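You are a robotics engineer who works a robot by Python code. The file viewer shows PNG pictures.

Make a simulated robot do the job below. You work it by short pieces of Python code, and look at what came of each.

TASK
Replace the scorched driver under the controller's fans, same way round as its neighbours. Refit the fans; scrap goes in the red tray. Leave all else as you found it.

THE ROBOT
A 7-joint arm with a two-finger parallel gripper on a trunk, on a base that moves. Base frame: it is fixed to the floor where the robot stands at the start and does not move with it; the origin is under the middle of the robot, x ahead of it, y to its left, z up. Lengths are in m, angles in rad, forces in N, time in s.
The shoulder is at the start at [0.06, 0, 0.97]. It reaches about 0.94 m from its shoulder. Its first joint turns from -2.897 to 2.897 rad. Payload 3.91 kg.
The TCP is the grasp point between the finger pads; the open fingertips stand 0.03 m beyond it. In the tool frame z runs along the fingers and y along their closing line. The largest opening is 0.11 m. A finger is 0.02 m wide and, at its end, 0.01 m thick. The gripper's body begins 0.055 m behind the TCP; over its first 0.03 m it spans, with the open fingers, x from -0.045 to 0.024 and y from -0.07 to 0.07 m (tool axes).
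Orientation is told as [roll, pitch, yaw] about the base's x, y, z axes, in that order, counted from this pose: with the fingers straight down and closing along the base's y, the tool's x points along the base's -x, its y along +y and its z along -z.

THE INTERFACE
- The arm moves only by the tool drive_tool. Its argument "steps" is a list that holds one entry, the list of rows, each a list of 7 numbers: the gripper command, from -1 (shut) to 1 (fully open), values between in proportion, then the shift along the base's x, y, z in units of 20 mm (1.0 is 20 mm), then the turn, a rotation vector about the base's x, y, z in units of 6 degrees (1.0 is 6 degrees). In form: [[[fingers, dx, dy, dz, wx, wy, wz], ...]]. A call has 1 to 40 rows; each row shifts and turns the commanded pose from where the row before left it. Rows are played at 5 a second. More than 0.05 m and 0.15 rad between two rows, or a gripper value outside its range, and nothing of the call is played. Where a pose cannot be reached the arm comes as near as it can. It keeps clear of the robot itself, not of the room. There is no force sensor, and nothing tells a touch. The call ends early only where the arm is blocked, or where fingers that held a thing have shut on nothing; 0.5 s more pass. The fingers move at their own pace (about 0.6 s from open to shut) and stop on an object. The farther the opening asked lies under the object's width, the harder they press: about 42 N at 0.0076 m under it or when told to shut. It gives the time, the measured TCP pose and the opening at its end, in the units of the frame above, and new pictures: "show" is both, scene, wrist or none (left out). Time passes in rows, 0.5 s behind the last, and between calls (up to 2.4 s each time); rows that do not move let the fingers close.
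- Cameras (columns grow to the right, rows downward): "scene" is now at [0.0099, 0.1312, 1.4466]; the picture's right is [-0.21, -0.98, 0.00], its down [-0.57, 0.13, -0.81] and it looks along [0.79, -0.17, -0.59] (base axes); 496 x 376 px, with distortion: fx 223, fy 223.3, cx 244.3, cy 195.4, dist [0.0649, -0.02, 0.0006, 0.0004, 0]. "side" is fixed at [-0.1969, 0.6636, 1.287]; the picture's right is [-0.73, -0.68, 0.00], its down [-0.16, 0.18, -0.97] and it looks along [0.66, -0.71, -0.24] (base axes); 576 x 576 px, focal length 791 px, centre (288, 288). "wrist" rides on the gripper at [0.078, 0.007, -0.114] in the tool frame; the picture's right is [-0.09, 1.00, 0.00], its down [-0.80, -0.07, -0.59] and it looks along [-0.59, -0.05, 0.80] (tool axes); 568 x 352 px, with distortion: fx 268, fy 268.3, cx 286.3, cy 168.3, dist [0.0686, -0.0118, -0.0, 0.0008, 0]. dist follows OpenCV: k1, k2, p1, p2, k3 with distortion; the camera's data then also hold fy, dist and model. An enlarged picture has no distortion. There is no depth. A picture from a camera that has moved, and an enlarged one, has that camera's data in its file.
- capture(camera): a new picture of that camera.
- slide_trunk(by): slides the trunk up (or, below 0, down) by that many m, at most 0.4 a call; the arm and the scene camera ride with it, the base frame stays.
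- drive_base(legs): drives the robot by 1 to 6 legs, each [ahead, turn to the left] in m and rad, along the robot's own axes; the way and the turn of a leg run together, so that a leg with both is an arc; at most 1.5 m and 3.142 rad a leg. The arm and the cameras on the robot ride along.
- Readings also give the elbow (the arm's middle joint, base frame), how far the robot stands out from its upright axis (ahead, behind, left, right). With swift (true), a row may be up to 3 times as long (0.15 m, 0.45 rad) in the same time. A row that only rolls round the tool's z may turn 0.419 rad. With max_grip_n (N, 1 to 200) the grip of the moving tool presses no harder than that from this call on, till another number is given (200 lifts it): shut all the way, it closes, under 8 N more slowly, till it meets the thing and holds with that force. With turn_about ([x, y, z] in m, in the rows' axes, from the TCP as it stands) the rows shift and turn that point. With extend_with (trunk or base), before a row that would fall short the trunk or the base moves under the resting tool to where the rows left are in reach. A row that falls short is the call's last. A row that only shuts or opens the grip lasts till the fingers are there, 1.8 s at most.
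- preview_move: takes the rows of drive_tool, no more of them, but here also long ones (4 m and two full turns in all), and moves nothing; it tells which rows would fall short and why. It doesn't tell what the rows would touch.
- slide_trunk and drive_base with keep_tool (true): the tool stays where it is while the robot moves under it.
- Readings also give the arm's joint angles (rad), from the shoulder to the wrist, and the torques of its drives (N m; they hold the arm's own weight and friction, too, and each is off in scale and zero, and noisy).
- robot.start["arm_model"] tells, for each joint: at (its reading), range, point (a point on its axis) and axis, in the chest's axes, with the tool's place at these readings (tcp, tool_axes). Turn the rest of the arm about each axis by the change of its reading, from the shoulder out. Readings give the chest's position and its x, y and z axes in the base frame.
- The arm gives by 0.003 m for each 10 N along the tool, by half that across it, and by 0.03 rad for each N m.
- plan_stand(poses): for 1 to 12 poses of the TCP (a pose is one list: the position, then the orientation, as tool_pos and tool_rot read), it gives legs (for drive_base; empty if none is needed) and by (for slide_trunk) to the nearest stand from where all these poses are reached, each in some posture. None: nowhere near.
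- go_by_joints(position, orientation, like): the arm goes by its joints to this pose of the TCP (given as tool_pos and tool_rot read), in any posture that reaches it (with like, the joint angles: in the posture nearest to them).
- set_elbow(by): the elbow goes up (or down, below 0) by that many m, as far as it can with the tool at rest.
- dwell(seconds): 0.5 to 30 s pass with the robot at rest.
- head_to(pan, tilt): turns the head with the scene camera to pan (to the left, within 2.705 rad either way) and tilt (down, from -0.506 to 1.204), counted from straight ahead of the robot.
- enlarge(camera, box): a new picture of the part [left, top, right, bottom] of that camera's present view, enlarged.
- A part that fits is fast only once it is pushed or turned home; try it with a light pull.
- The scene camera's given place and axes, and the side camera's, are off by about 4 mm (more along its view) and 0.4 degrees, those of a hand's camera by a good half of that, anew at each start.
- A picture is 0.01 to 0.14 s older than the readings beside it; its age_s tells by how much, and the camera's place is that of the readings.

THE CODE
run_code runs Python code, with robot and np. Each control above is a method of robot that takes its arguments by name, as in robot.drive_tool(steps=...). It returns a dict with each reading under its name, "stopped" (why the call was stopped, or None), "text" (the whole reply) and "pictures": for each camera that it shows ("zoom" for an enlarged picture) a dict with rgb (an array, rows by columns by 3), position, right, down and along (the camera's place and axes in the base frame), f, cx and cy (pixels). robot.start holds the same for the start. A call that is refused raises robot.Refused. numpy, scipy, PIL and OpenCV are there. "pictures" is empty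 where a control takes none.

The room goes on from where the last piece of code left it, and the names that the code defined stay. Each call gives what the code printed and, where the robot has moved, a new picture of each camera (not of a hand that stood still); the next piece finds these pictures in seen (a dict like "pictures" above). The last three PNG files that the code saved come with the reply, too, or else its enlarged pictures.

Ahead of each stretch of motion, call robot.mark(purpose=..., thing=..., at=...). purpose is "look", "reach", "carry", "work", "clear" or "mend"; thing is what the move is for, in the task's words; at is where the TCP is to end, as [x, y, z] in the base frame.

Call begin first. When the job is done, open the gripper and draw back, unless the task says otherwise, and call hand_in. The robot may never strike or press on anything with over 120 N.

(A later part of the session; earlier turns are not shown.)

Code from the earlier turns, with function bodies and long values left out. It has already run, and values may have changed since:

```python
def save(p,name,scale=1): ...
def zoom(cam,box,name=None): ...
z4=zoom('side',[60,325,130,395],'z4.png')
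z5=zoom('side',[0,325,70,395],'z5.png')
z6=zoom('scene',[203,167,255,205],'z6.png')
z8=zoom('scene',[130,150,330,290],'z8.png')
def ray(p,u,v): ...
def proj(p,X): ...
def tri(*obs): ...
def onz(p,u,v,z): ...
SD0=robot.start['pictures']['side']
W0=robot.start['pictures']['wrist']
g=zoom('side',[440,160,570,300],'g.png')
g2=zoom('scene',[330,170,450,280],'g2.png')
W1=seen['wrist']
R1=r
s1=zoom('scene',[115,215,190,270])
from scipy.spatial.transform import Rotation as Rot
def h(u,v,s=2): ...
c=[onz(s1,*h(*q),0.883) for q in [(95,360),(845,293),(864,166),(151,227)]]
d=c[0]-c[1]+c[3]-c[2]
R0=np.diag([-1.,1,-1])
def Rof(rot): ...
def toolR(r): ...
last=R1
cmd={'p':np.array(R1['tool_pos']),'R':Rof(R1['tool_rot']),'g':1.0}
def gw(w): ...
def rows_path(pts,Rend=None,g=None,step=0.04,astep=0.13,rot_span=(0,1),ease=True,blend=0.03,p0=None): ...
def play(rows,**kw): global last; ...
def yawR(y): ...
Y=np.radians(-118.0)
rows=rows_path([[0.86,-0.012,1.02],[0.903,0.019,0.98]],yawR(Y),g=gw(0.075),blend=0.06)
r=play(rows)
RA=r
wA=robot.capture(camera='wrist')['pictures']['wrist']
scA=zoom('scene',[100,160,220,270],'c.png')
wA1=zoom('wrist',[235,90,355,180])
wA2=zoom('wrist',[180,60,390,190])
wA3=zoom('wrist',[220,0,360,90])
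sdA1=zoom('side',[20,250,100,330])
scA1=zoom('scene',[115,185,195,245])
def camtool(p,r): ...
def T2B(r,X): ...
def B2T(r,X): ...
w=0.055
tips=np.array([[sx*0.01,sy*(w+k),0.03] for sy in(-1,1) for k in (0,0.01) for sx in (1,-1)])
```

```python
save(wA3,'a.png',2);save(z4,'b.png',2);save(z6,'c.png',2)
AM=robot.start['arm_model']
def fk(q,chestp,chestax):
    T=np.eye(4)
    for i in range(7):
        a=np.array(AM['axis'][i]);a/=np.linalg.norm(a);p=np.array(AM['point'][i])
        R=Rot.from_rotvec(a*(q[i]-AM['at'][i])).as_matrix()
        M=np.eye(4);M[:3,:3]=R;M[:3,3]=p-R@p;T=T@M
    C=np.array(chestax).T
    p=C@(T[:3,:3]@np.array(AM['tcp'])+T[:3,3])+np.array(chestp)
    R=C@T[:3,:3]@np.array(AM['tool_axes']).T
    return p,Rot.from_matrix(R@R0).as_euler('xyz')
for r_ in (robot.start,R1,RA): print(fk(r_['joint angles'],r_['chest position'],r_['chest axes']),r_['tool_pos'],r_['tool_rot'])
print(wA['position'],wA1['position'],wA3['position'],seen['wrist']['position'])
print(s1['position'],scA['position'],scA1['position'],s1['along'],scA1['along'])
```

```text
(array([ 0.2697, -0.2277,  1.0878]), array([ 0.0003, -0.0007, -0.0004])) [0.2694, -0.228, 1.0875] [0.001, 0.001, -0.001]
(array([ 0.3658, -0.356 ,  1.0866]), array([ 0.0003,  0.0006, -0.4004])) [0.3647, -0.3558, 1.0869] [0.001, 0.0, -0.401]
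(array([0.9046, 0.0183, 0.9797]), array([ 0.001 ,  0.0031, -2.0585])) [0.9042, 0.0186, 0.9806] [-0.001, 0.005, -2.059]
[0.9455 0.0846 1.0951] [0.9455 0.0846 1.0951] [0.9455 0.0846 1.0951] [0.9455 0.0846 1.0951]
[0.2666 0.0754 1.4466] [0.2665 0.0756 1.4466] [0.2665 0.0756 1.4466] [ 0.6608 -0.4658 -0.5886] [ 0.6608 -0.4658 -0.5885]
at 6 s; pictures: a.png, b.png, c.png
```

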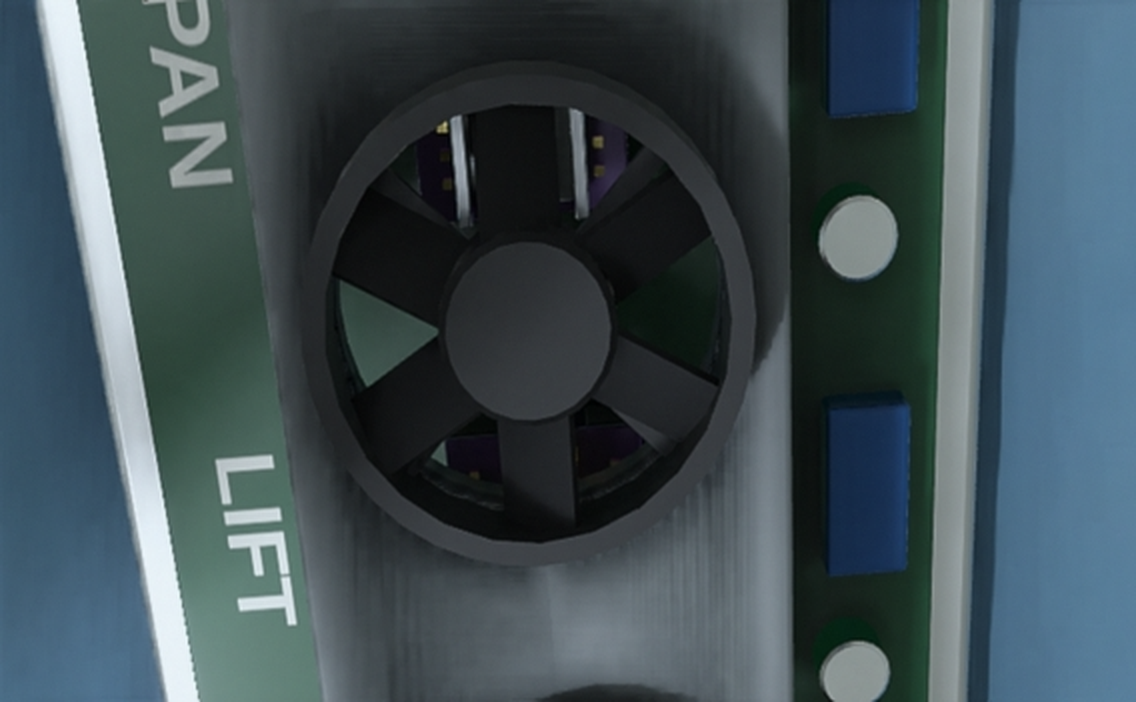

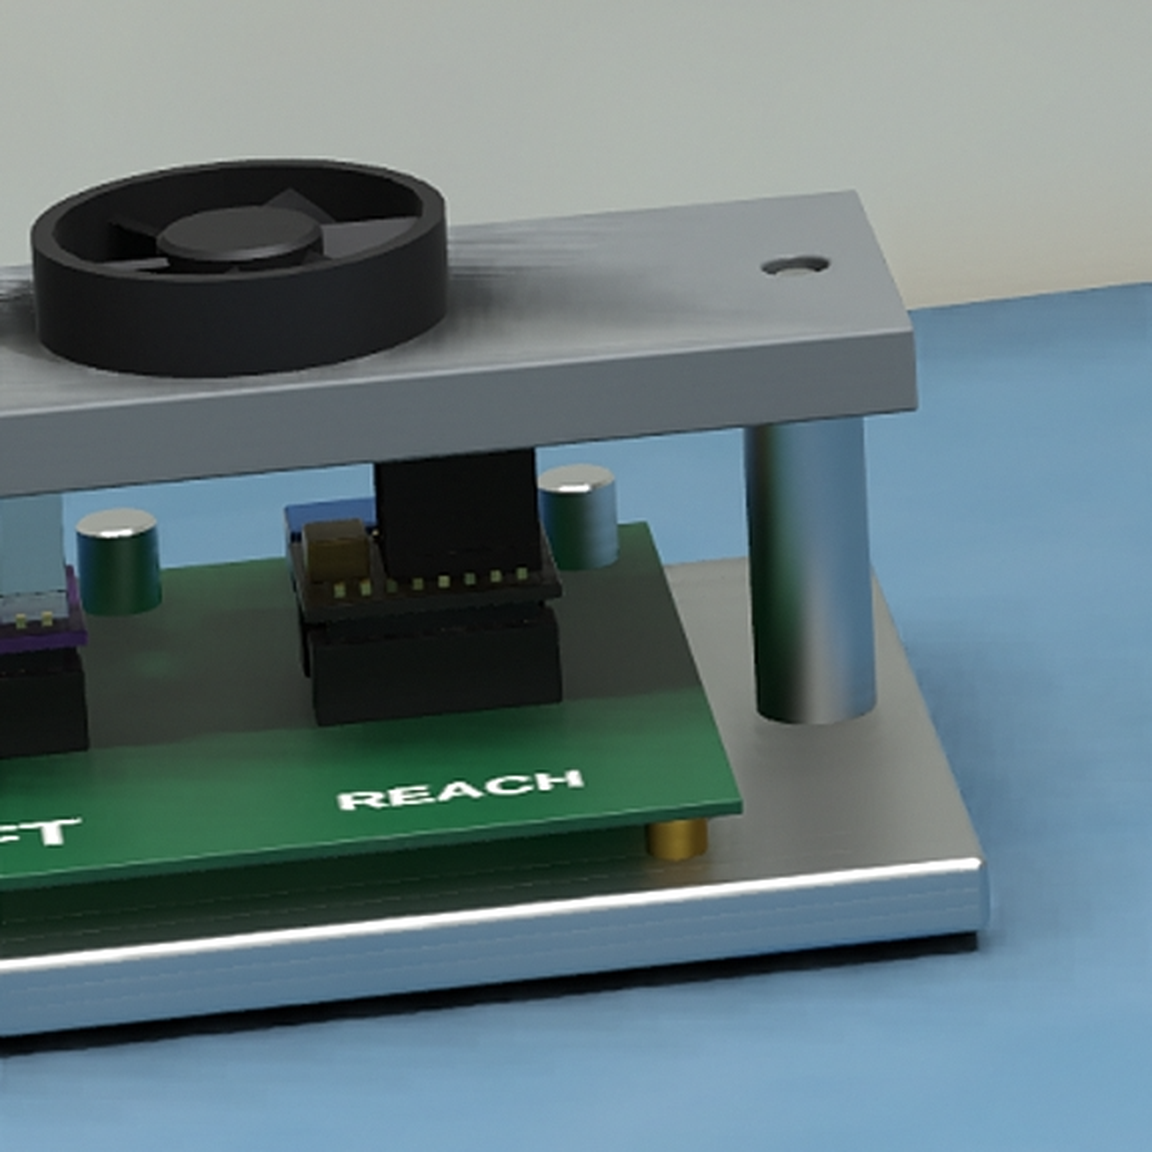

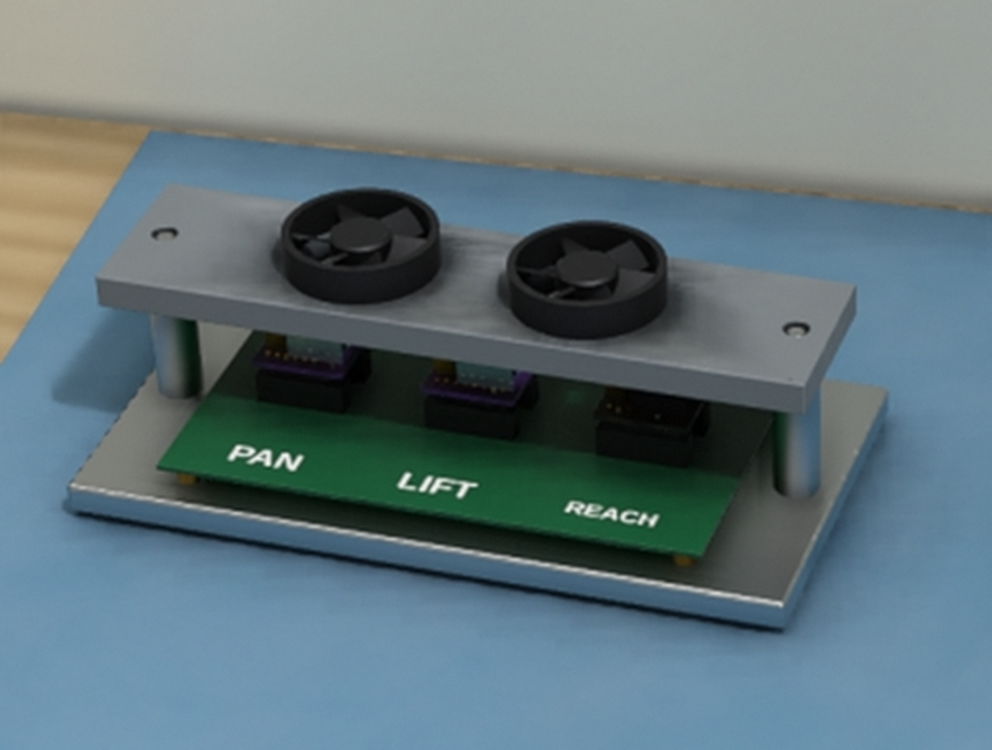

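```python
from scipy.optimize import least_squares
WC=np.array([0.078,0.007,-0.114])
WR=np.array([[-0.0872,0.9962,0],[-0.8007,-0.070,-0.595],[-0.5927,-0.0519,0.8037]]).T
WR=Rot.from_matrix(WR).as_matrix()
PAR={} # name:(init,sigma)
def par(n,v,s): PAR[n]=(np.atleast_1d(np.array(v,float)),np.atleast_1d(np.array(s,float))*np.ones(np.size(v)))
par('side',np.zeros(6),[.004,.004,.008,.007,.007,.007]);par('scene',np.zeros(6),[.004,.004,.008,.007,.007,.007]);par('wrist',np.zeros(6),[.0025,.0025,.004,.004,.004,.004])
par('sc0',np.zeros(6),[.001]*3+[.001]*3)
par('C',[0.904,0.018,np.radians(62)],[.05,.05,.1])
par('br',[0.092,0.023,0.879,0.871],.02);par('hole',0.083,.02);par('fan',[0.03,0.888],.02)
par('pcb',[0.072,-0.04,0.04,0.838],.02);par('pl',[0.095,-0.05,0.05,0.83],.02);par('cap',[-0.015,0.034,0.846,0.05],.02)
par('fing',[0.01,0.0005],[.0005,.0007])
STOP={}
def addstop(n,r):
    p,e=fk(r['joint angles'],r['chest position'],r['chest axes'])
    STOP[n]=((p+np.array(r['tool_pos']))/2,Rof((e+np.array(r['tool_rot']))/2).as_matrix()@R0,r['grip_width'])
    par('T'+n,np.zeros(6),[.0005]*3+[.001]*3)
addstop('0',robot.start);addstop('A',RA)
def Tpose(P,n):
    p,R,w=STOP[n];d=P['T'+n];return p+d[:3],Rot.from_rotvec(d[3:]).as_matrix()@R
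def campose(P,kind,pic):
    if kind[0]=='w':
        p,R=Tpose(P,kind[1:]);Rc=R@WR;pc=p+R@WC;d=P['wrist']
    else:
        Rc=Rot.from_matrix(np.array([pic['right'],pic['down'],pic['along']]).T).as_matrix();pc=np.array(pic['position'])
        d=P['side'] if kind=='side' else P['scene']+(P[kind] if kind in P and kind!='scene' else 0)
    return pc+Rc@d[:3],Rc@Rot.from_rotvec(d[3:]).as_matrix()
def cal(P,kind,pic):
    pc,Rc=campose(P,kind,pic);q=dict(pic);q.update(position=pc,right=Rc[:,0],down=Rc[:,1],along=Rc[:,2]);return q
def CP(P,a,b,z):
    x,y,th=P['C'];return np.array([x+a*np.cos(th)+b*np.sin(th),y+a*np.sin(th)-b*np.cos(th),z])
def toC(P,X):
    x,y,th=P['C'];d=np.array(X)-[x,y,0];return np.array([d[0]*np.cos(th)+d[1]*np.sin(th),d[0]*np.sin(th)-d[1]*np.cos(th),d[2]])
br=lambda sa,sb,k=2:(lambda P:CP(P,sa*P['br'][0],sb*P['br'][1],P['br'][k]))
hole=lambda s:(lambda P:CP(P,s*P['hole'][0],0,P['br'][2]))
fan=lambda s:(lambda P:CP(P,s*P['fan'][0],0,P['fan'][1]))
rect=lambda n,sa,k:(lambda P:CP(P,sa*P[n][0],P[n][k],P[n][3]))
cap=lambda i:(lambda P:CP(P,P['cap'][0]+i*P['cap'][3],P['cap'][1],P['cap'][2]))
def tip(n,sx,sy,out=0):
    def f(P):
        p,R=Tpose(P,n);return p+R@np.array([sx*P['fing'][0],sy*(STOP[n][2]/2+P['fing'][1]+out),0.03])
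    return f
OBS=[]
def ob(kind,pic,s,items,sig=1.0):
    OBS.append((kind,pic,[f for f,_,_ in items],np.array([h(u,v,s) for _,u,v in items]),sig))
ob('side',z4,2,[(br(-1,-1),914,332),(br(-1,1),855,189),(br(-1,-1,3),917,408),(hole(-1),796,266),(fan(-1),240,232),(rect('pcb',-1,1),741,800),(rect('pcb',-1,2),646,521),(cap(-1),576,478),(cap(0),117,523)])
ob('side',z5,1,[(hole(1),10,214),(fan(1),299,145),(rect('pcb',1,1),94,482),(rect('pcb',1,2),92,333),(cap(1),318,285),(cap(0),552,261)],1.3)
ob('sc0',z6,2,[(br(-1,-1),806,388),(br(-1,1),856,286),(br(1,-1),97,279),(br(1,1),168,184),(hole(-1),796,329),(hole(1),165,234),(fan(-1),588,264),(fan(1),360,232),(rect('pcb',-1,1),704,553),(rect('pcb',1,1),157,467)])
ob('scene',s1,2,[(br(-1,-1),845,293),(br(-1,1),864,166),(br(1,-1),95,360),(br(1,1),151,227),(hole(-1),820,231),(hole(1),158,288),(fan(-1),602,225),(fan(1),364,245),(rect('pcb',-1,1),782,466),(rect('pcb',1,1),206,520)])
ob('wA',wA1,2,[(br(-1,-1),384,664),(br(-1,1),753,640),(hole(-1),562,597),(fan(-1),535,241),(rect('pcb',-1,1),236,377),(rect('pcb',-1,2),868,334),(cap(-1),804,317)])
ob('wA',wA3,2,[(fan(1),528,331),(cap(1),858,237),(cap(0),855,674)])
ob('wA',wA2,2,[(tip('A',1,-1),171,309),(tip('A',-1,-1),213,459),(tip('A',1,1),891,251),(tip('A',-1,1),884,412)],1.5)
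ob('side',sdA1,1,[(tip('A',0,-1,0.006),263,447)],3)
ob('side',sdA1,1,[(tip('A',1,1),196,354)],3)
ob('side',g,1,[(tip('0',1,-1),358,462),(tip('0',-1,-1),302,453),(tip('0',1,1),179,523)],1.5)
ob('sc0',g2,1,[(tip('0',1,-1),308,270),(tip('0',-1,-1),285,249),(tip('0',1,1),153,300)],1.5)
def solve(verbose=True,show=None,P0=None):
    names=list(PAR);idx=np.cumsum([0]+[len(PAR[k][0]) for k in names])
    x0=np.concatenate([PAR[k][0] for k in names]);sg=np.concatenate([PAR[k][1] for k in names])
    un=lambda y:{k:(x0+y*sg)[idx[i]:idx[i+1]] for i,k in enumerate(names)}
    def parts(P): return [(proj(cal(P,k,pic),np.array([f(P) for f in fs]))-uv)/s for k,pic,fs,uv,s in OBS]
    def res(y): return np.concatenate([y]+[e.ravel() for e in parts(un(y))])
    y0=np.zeros(len(x0))
    if P0: y0=(np.concatenate([P0.get(k,PAR[k][0]) for k in names])-x0)/sg
    s=least_squares(res,y0,loss='soft_l1',f_scale=2,max_nfev=25)
    P=un(s.x);sd=np.sqrt(np.diag(np.linalg.inv(s.jac.T@s.jac)))*sg
    if verbose:
        for i,k in enumerate(names):
            if show is None or k in show: print(k,P[k],'+-',sd[idx[i]:idx[i+1]])
        print([(o[0],round(float(np.sqrt((e**2).mean())),2)) for o,e in zip(OBS,parts(P))])
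    return P
P=solve();print(np.degrees(P['C'][2]),toC(P,Tpose(P,'A')[0]))
```

```text
side [ 0.0001 -0.002  -0.0017 -0.0051  0.0015 -0.0063] +- [0.0024 0.0018 0.0018 0.0016 0.002  0.0009]
scene [-0.0002  0.0005 -0.0034  0.0043 -0.0027  0.0051] +- [0.0021 0.0015 0.0016 0.002  0.0026 0.0017]
wrist [ 0.0037  0.0016  0.0021 -0.0007  0.0034 -0.0011] +- [0.0006 0.0005 0.0007 0.0026 0.0032 0.0024]
sc0 [-0.0001  0.0001  0.0001  0.     -0.0001  0.0003] +- [0.0008 0.0008 0.0009 0.0008 0.0008 0.001 ]
C [0.9109 0.0179 1.0768] +- [0.0006 0.0006 0.002 ]
br [0.0927 0.0238 0.8787 0.8704] +- [0.0002 0.0002 0.0006 0.0007]
hole [0.084] +- [0.0002]
fan [0.03   0.8878] +- [0.0001 0.0006]
pcb [ 0.0718 -0.0438  0.0437  0.8384] +- [0.0001 0.0003 0.0004 0.0007]
pl [ 0.095 -0.05   0.05   0.83 ] +- [0.02 0.02 0.02 0.02]
cap [-0.018   0.0339  0.8472  0.0459] +- [0.0001 0.0002 0.0007 0.0001]
fing [0.0096 0.0008] +- [0.0002 0.0002]
T0 [ 0.0001 -0.      0.0001  0.0001  0.     -0.0001] +- [0.0005 0.0005 0.0005 0.001  0.001  0.001 ]
TA [-0.     -0.     -0.0001 -0.0001 -0.0001  0.0001] +- [0.0005 0.0005 0.0005 0.001  0.001  0.001 ]
[('side', 0.47), ('side', 0.47), ('sc0', 0.69), ('scene', 0.34), ('wA', 0.29), ('wA', 0.14), ('wA', 0.27), ('side', 0.35), ('side', 0.19), ('side', 0.19), ('sc0', 0.34)]
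61.69664426572695 [-0.0026 -0.006   0.9801]
at 6 s; pictures: none, as the robot has not moved
```

```python
Y=P['C'][2]-np.pi
robot.mark(purpose='reach',thing="controller's fans",at=[0.911,0.018,0.9012])
tgt=np.array([0.9102,0.0181,0.9015])
r=play(rows_path([tgt+[0,0,0.03],tgt],yawR(Y),g=gw(0.064),step=0.02));RB=r
wB1=zoom('wrist',[200,70,370,200]);save(wB1,'a.png',2)
sdB=zoom('side',[15,300,115,400]);save(sdB,'b.png',2)
addstop('B',RB);print(toC(P,STOP['B'][0]))
```

```text
stopped None | pos [0.9112, 0.0174, 0.9009] rot [-0.001, 0.005, -2.059] w 0.064 | cmd [0.9102 0.0181 0.9015] [ 0.      0.     -2.0648]
   q [-0.557, 0.859, -0.066, 1.061, 0.058, 1.222, 2.154] tau [0.41, -24.6, -0.48, -7.03, -0.1, -0.04, 0.06] chest [0.2064, -0.0412, 0.9695] elbow [0.5704, -0.018, 1.1909]
[-0.0001  0.0002  0.9006]
at 8 s; pictures: scene, wrist, side, a.png, b.png
```

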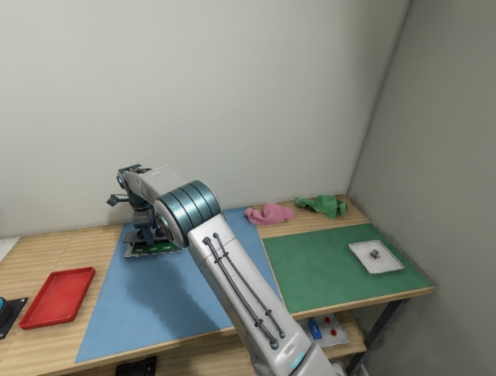

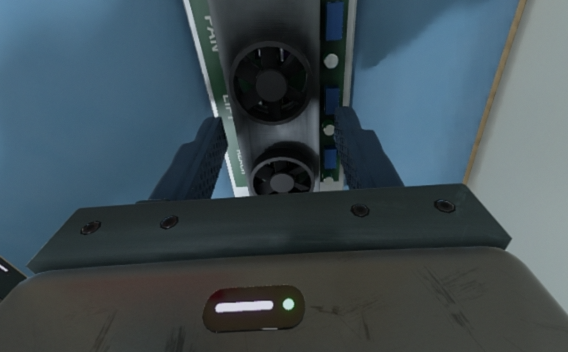

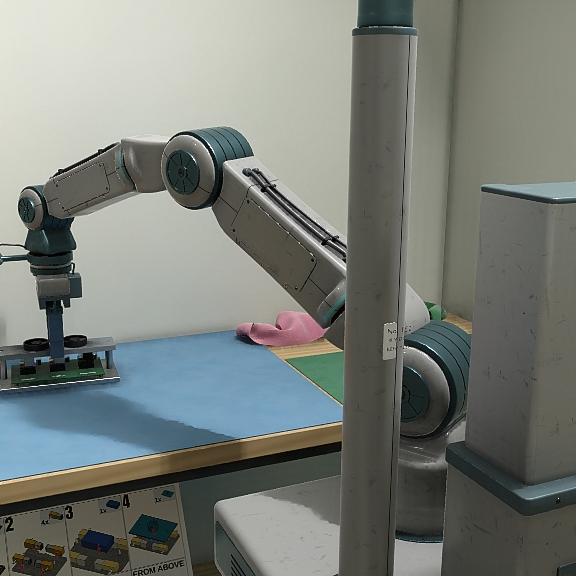

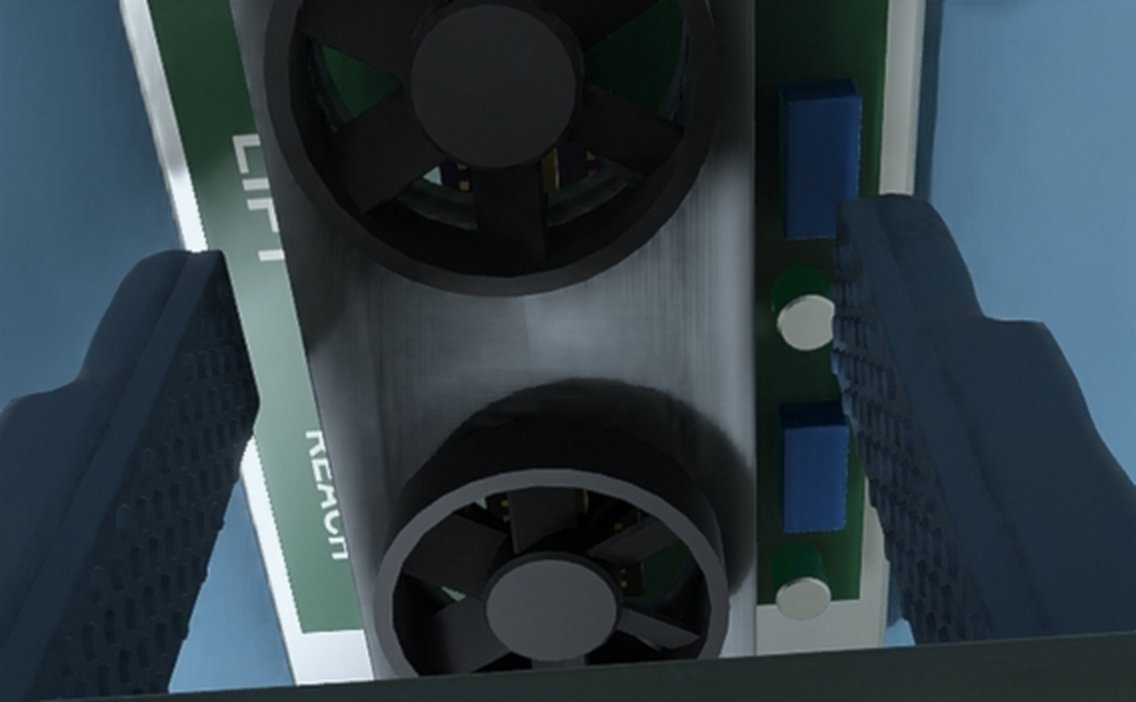

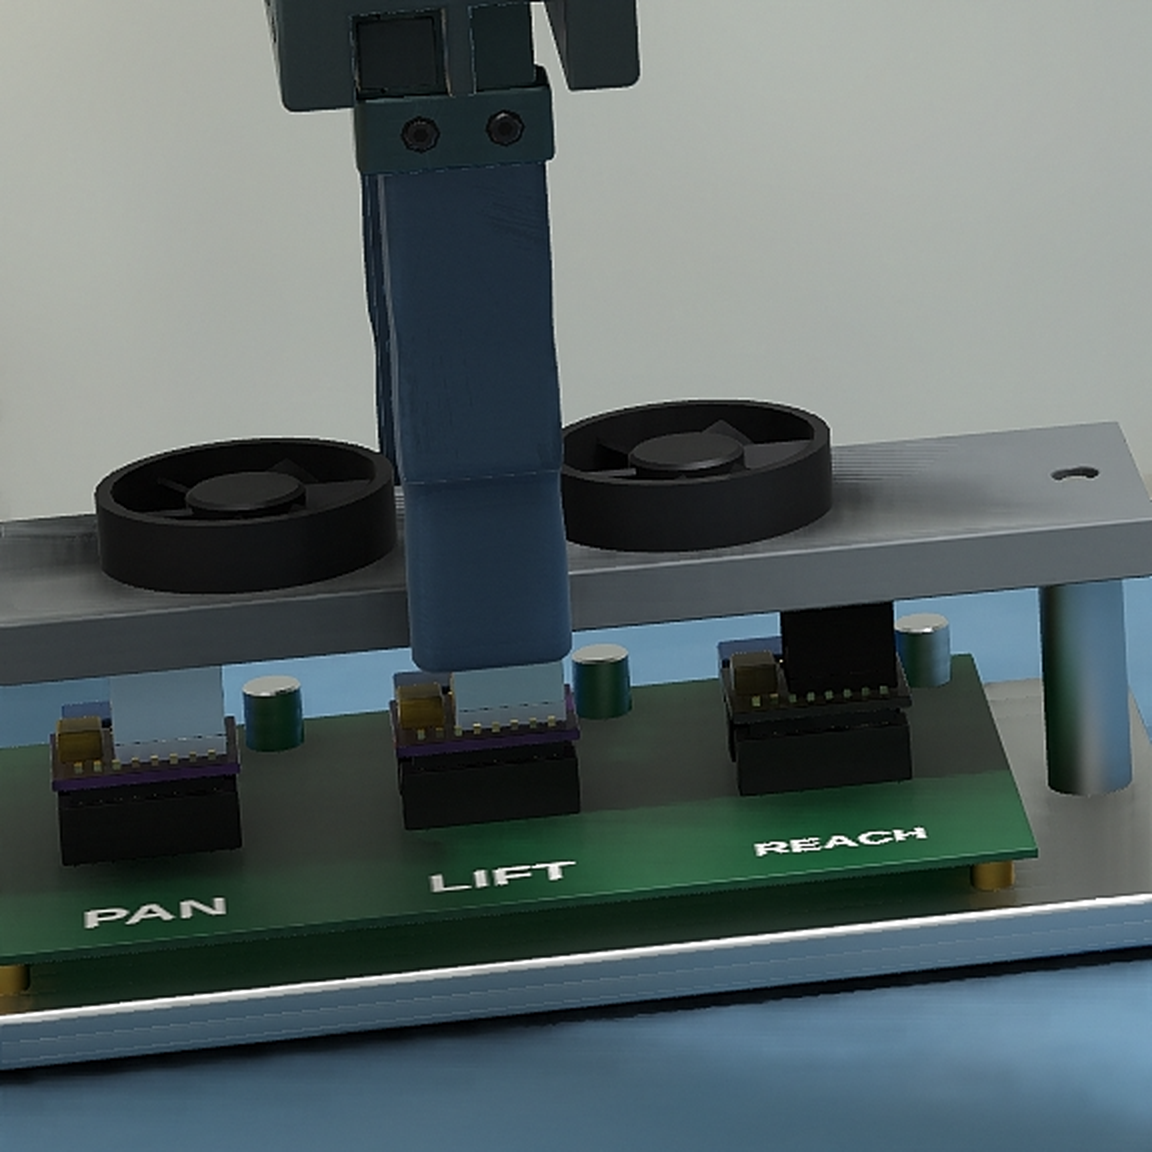

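```python
ob('wB',wB1,2,[(fan(1),493,86),(fan(-1),551,609),(rect('pcb',-1,1),302,634),(rect('pcb',-1,2),860,599),(cap(-1),803,598),(cap(0),807,322)])
ob('wB',wB1,2,[(tip('B',1,-1),221,251),(tip('B',-1,-1),260,404),(tip('B',1,1),841,201)],1.5)
ob('side',sdB,2,[(tip('B',0,-1,0.006),492,667)],3)
P=solve(P0=P)
def rel(P,n):
    p,R=Tpose(P,n);e=Rot.from_matrix(R@R0).as_euler('xyz')
    print(n,'tcp in C',toC(P,p),'tip in C',toC(P,p+R[:,2]*0.03),'rpy',e,'yaw err',e[2]-(P['C'][2]-np.pi))
rel(P,'B')
```

```text
side [ 0.0003 -0.0022 -0.0023 -0.0055  0.0012 -0.0066] +- [0.0024 0.0017 0.0016 0.0015 0.0019 0.0009]
scene [-0.0002  0.0004 -0.0037  0.0038 -0.003   0.0049] +- [0.0021 0.0015 0.0016 0.002  0.0026 0.0017]
wrist [ 0.0035  0.0018  0.002   0.0004  0.004  -0.0012] +- [0.0005 0.0004 0.0007 0.0023 0.0029 0.002 ]
sc0 [-0.0002  0.      0.      0.0001 -0.0001  0.0003] +- [0.0008 0.0008 0.0009 0.0008 0.0008 0.001 ]
C [0.9108 0.0184 1.0769] +- [0.0004 0.0004 0.0019]
br [0.0928 0.0238 0.8784 0.8701] +- [0.0001 0.0002 0.0005 0.0005]
hole [0.084] +- [0.0002]
fan [0.03   0.8874] +- [0.0001 0.0005]
pcb [ 0.0718 -0.0438  0.0438  0.8381] +- [0.0001 0.0003 0.0003 0.0006]
pl [ 0.095 -0.05   0.05   0.83 ] +- [0.02 0.02 0.02 0.02]
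cap [-0.018   0.0339  0.8468  0.0459] +- [0.0001 0.0002 0.0006 0.0001]
fing [0.0096 0.0009] +- [0.0001 0.0002]
T0 [ 0.     -0.     -0.      0.0001  0.     -0.0001] +- [0.0005 0.0005 0.0005 0.001  0.001  0.001 ]
TA [-0.0001  0.0003 -0.0003  0.0001  0.0001  0.    ] +- [0.0004 0.0004 0.0004 0.001  0.001  0.0009]
TB [ 0.0001 -0.0004  0.0003 -0.0001 -0.0003  0.0001] +- [0.0004 0.0004 0.0004 0.001  0.001  0.0009]
[('side', 0.47), ('side', 0.48), ('sc0', 0.71), ('scene', 0.33), ('wA', 0.25), ('wA', 0.2), ('wA', 0.32), ('side', 0.41), ('side', 0.23), ('side', 0.2), ('sc0', 0.32), ('wB', 0.38), ('wB', 0.3), ('side', 0.58)]
B tcp in C [-0.0007  0.0007  0.9009] tip in C [-0.0006  0.0007  0.8709] rpy [-0.0012  0.0047 -2.0589] yaw err 0.00576318590418845
at 8 s; pictures: none, as the robot has not moved
```

```python
th=P['C'][2];U=np.array([np.cos(th),np.sin(th),0]);V=np.array([np.sin(th),-np.cos(th),0]);Z=np.array([0,0,1.])
def row(g,d=(0,0,0),rv=(0,0,0)): return [float(g)]+[float(x)/0.02 for x in d]+[float(x)/np.radians(6) for x in rv]
r=play([row(gw(0.054),-0.0005*V+0.0003*U,(0,0,-0.003)),row(-1)],max_grip_n=30);RC=r;cmdC=dict(cmd)
wC1=zoom('wrist',[200,70,370,200]);save(wC1,'a.png',2)
wC2=zoom('wrist',[190,0,370,110])
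wC=robot.capture(camera='wrist')['pictures']['wrist']
sdC=zoom('side',[15,300,115,400]);save(sdC,'b.png',2)
sdC4=zoom('side',[60,325,130,395]);sdC5=zoom('side',[0,325,70,395]);scC=zoom('scene',[115,215,190,270])
addstop('C',RC)
```

```text
stopped None | pos [0.9109, 0.0179, 0.9009] rot [0.0, 0.005, -2.063] w 0.0474 | cmd [0.9099 0.0186 0.9015] [ 0.      0.     -2.0678]
   q [-0.559, 0.857, -0.068, 1.063, 0.058, 1.22, 2.159] tau [0.26, -26.04, -0.38, -8.38, -0.12, -0.28, 0.11] chest [0.2065, -0.0412, 0.9695] elbow [0.5703, -0.0184, 1.1898]
at 10 s; pictures: scene, wrist, side, a.png, b.png
```

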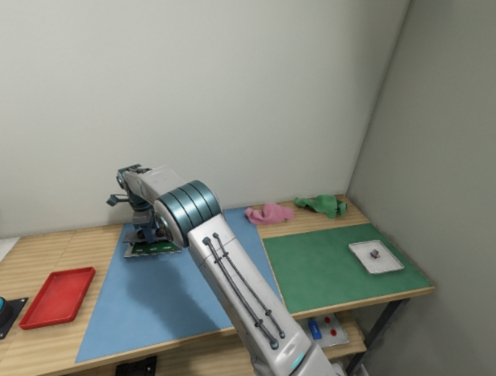

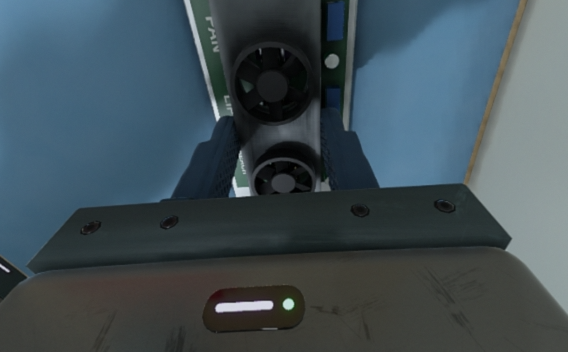

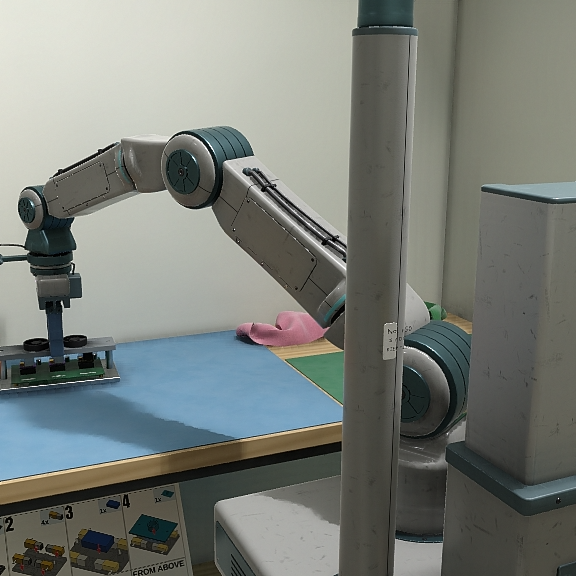

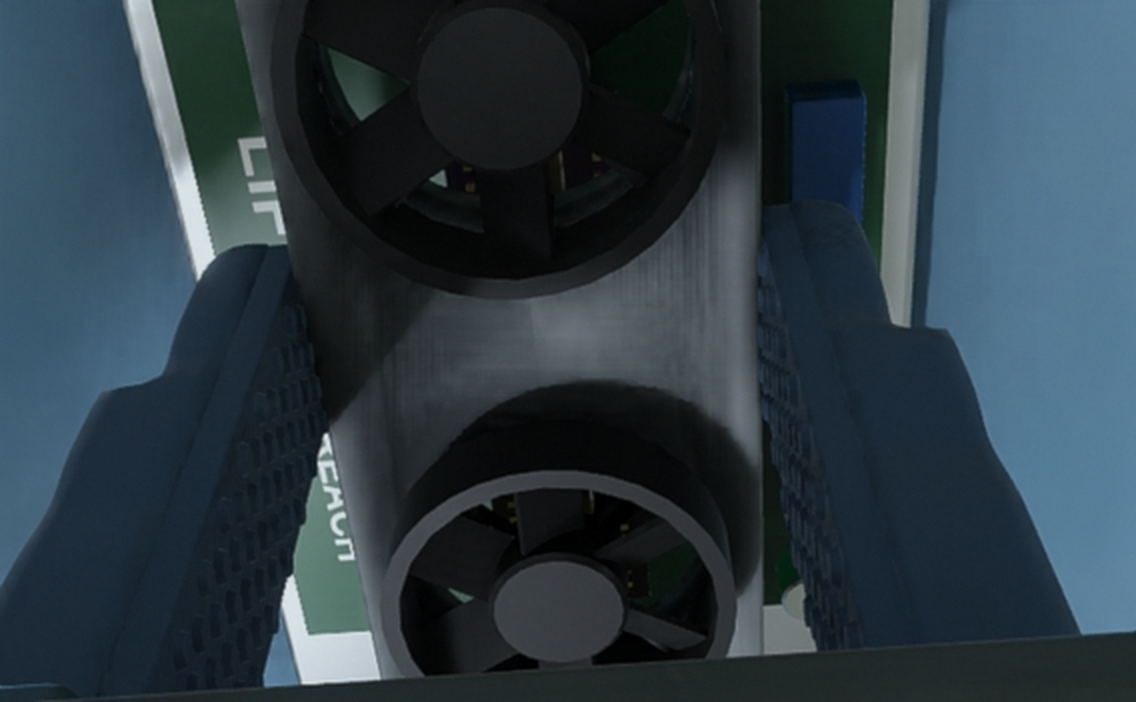

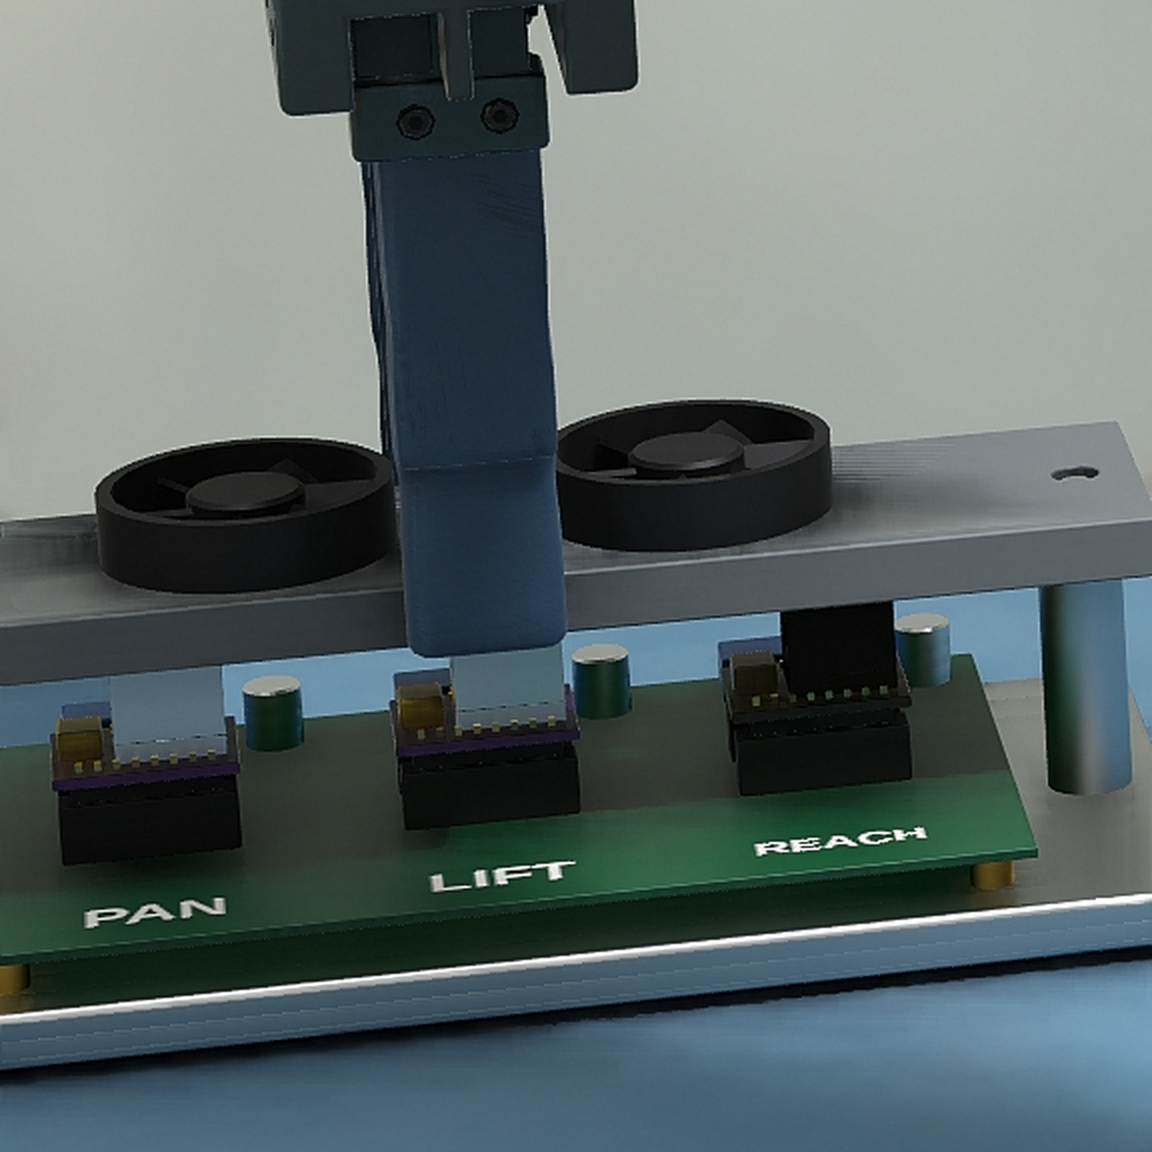

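```python
print('mat FR',tri((cal(P,'sc0',z8),447,278),(cal(P,'side',SD0),357,418)))
print('mat BL',tri((cal(P,'sc0',z6),*h(151,131)),(cal(P,'scene',s1),*h(119,114))))
robot.mark(purpose='carry',thing="controller's fans",at=[0.91,0.0186,0.925])
r=play([row(-1,Z*d) for d in (0.002,0.004,0.006,0.007,0.005)]);RD=r
wD1=zoom('wrist',[200,70,370,200]);save(wD1,'a.png',2)
sdD4=zoom('side',[60,325,130,395]);save(sdD4,'b.png',2);sdD5=zoom('side',[0,325,70,395]);save(sdD5,'c.png',2);scD=zoom('scene',[115,215,190,270])
addstop('D',RD)
```

```text
mat FR (array([ 0.4551, -0.1954,  0.8218]), [0.0, 0.0])
mat BL (array([1.1035, 0.0866, 0.8215]), [0.0001, 0.0001])
stopped None | pos [0.9109, 0.0192, 0.925] rot [0.0, 0.005, -2.063] w 0.0474 | cmd [0.9099 0.0186 0.9255] [ 0.      0.     -2.0678]
   q [-0.56, 0.841, -0.072, 1.021, 0.058, 1.279, 2.161] tau [0.34, -24.38, -0.4, -7.58, -0.12, 0.0, 0.09] chest [0.2065, -0.0412, 0.9695] elbow [0.5675, -0.0206, 1.197]
at 11 s; pictures: scene, wrist, side, a.png, b.png, c.png
```

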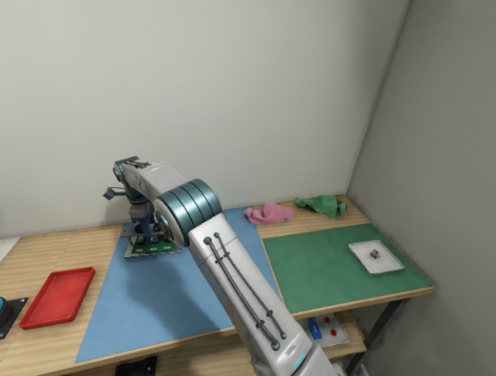

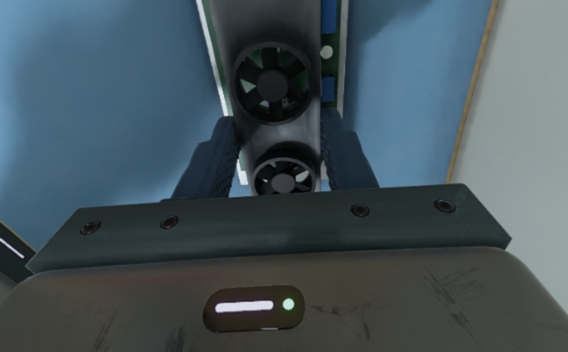

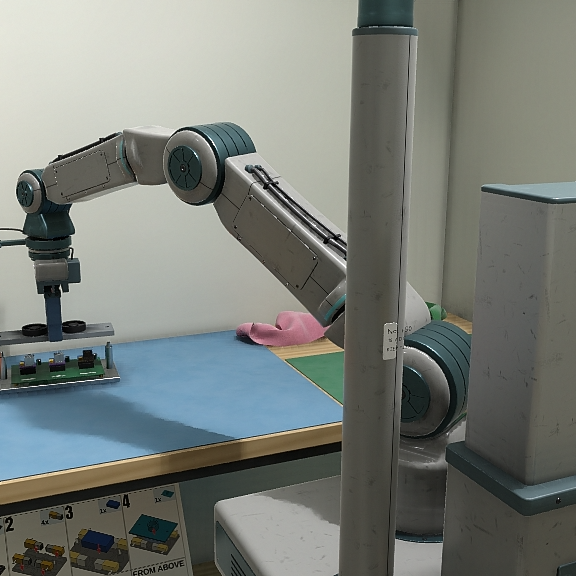

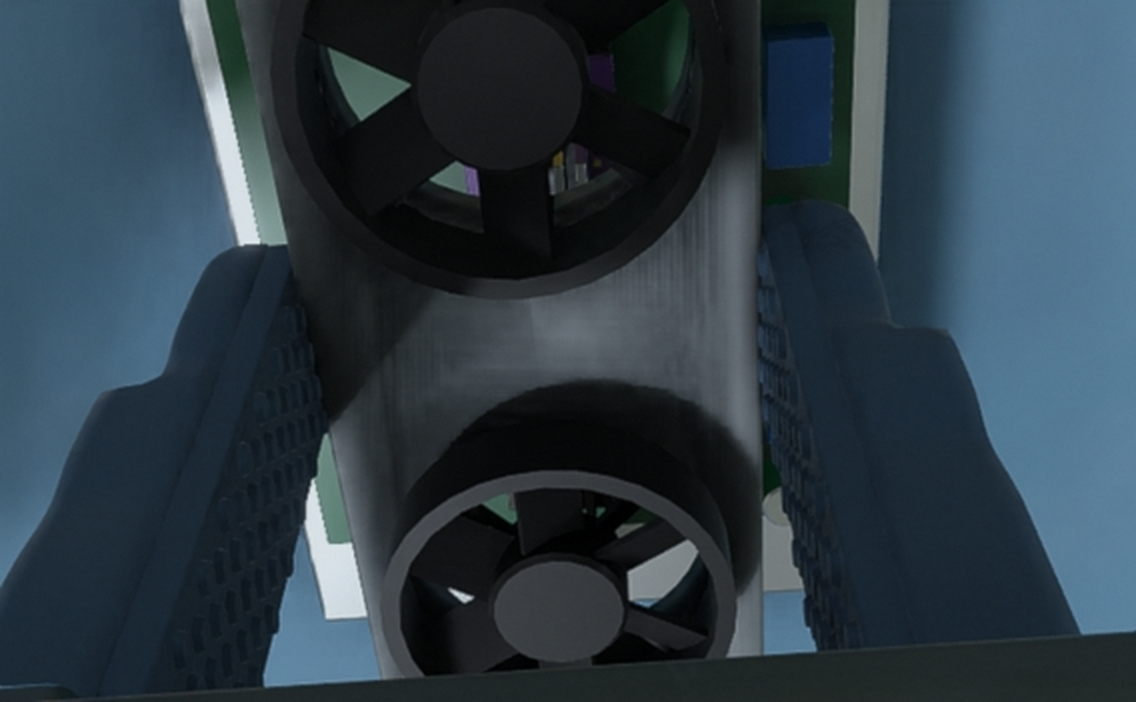

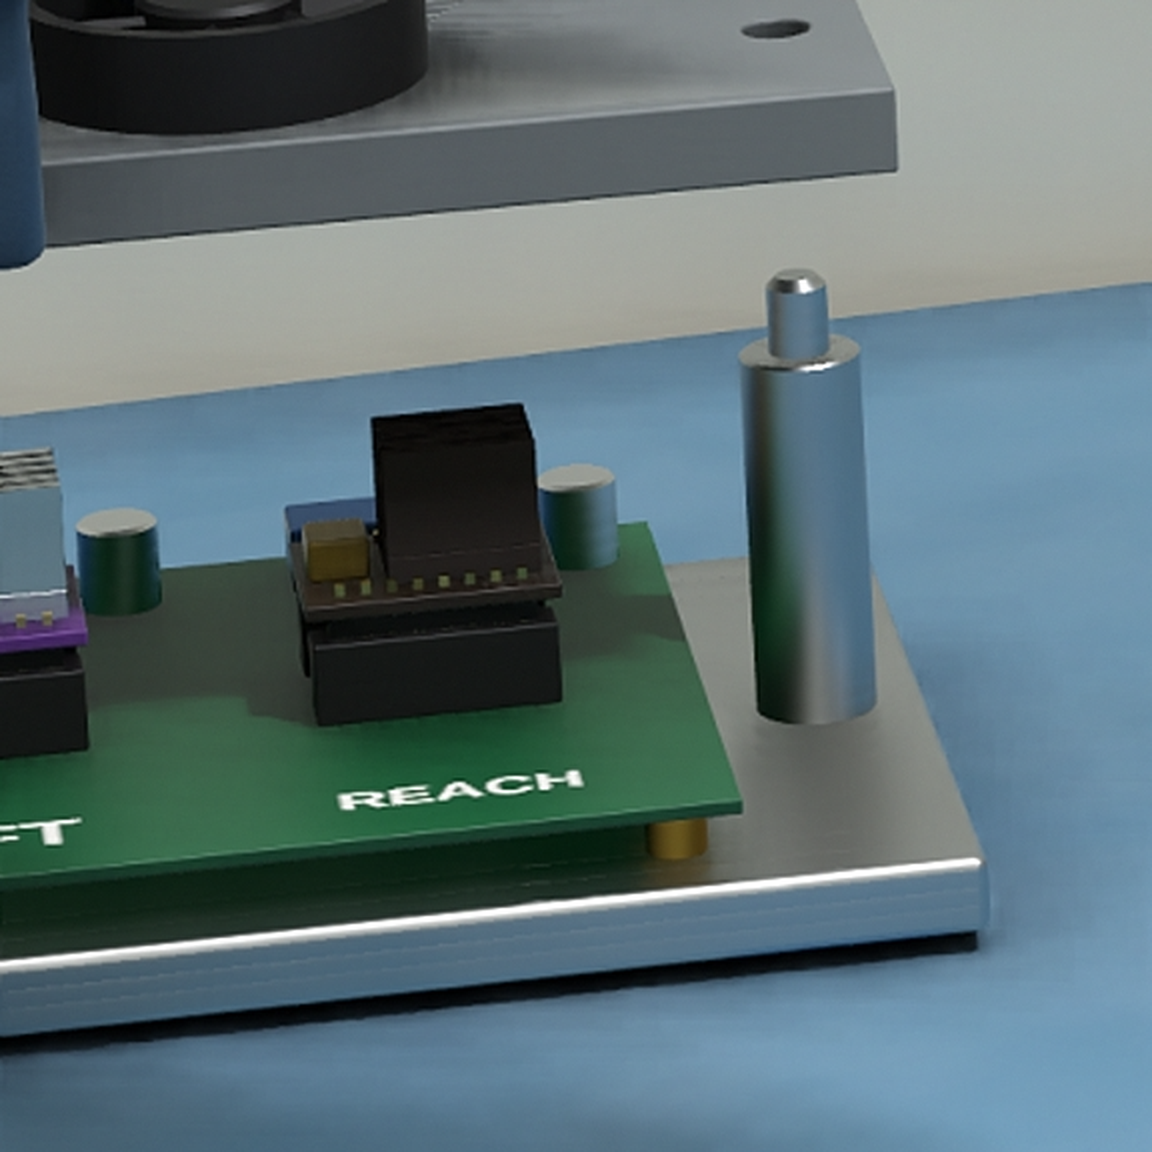

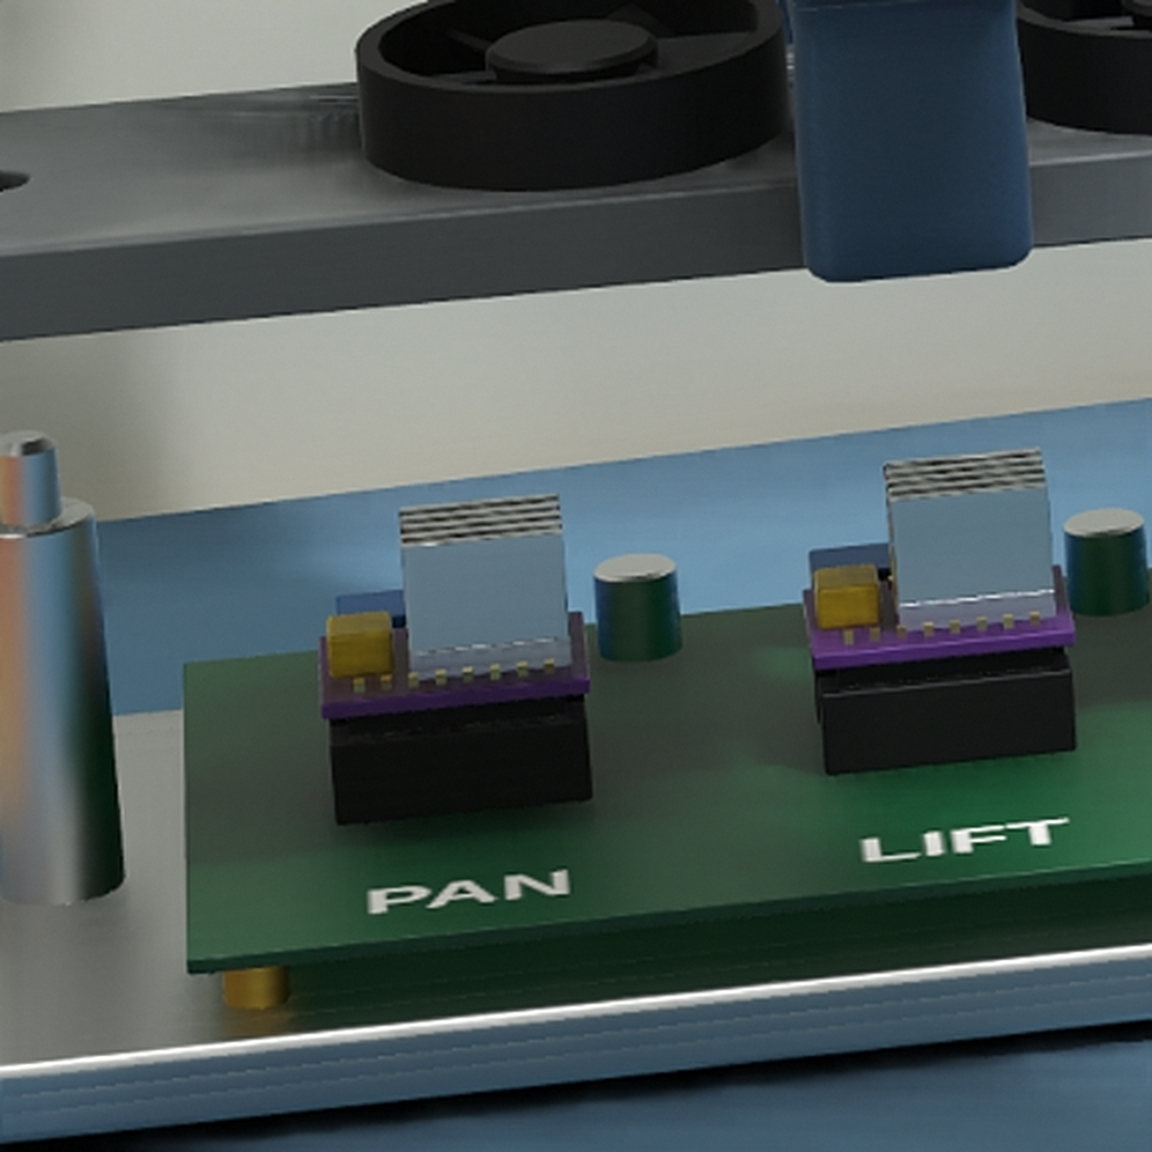

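```python
park=cmdC['p']-0.125*V-0.02*U;park[2]=0.8528
robot.mark(purpose='carry',thing="controller's fans",at=park.tolist())
rows=rows_path([park+Z*0.073,park+Z*0.004],step=0.03,blend=0.045)+[row(-1,-Z*0.0025),row(-1,-Z*0.0015)]
r=play(rows);RE=r;cmdE=dict(cmd)
wE1=zoom('wrist',[200,70,370,200]);save(wE1,'a.png',2)
sdE=zoom('side',[10,330,150,440]);save(sdE,'b.png',2)
```

```text
stopped None | pos [0.7915, 0.0587, 0.854] rot [0.0, 0.003, -2.063] w 0.0474 | cmd [0.7904 0.0602 0.8528] [ 0.      0.     -2.0678]
   q [-0.682, 0.625, -0.075, 1.653, 0.061, 0.864, 2.246] tau [0.39, -20.11, -0.58, -6.62, -0.1, 0.03, 0.09] chest [0.2065, -0.0411, 0.9695] elbow [0.5031, 0.0039, 1.2562]
at 14 s; pictures: scene, wrist, side, a.png, b.png
```

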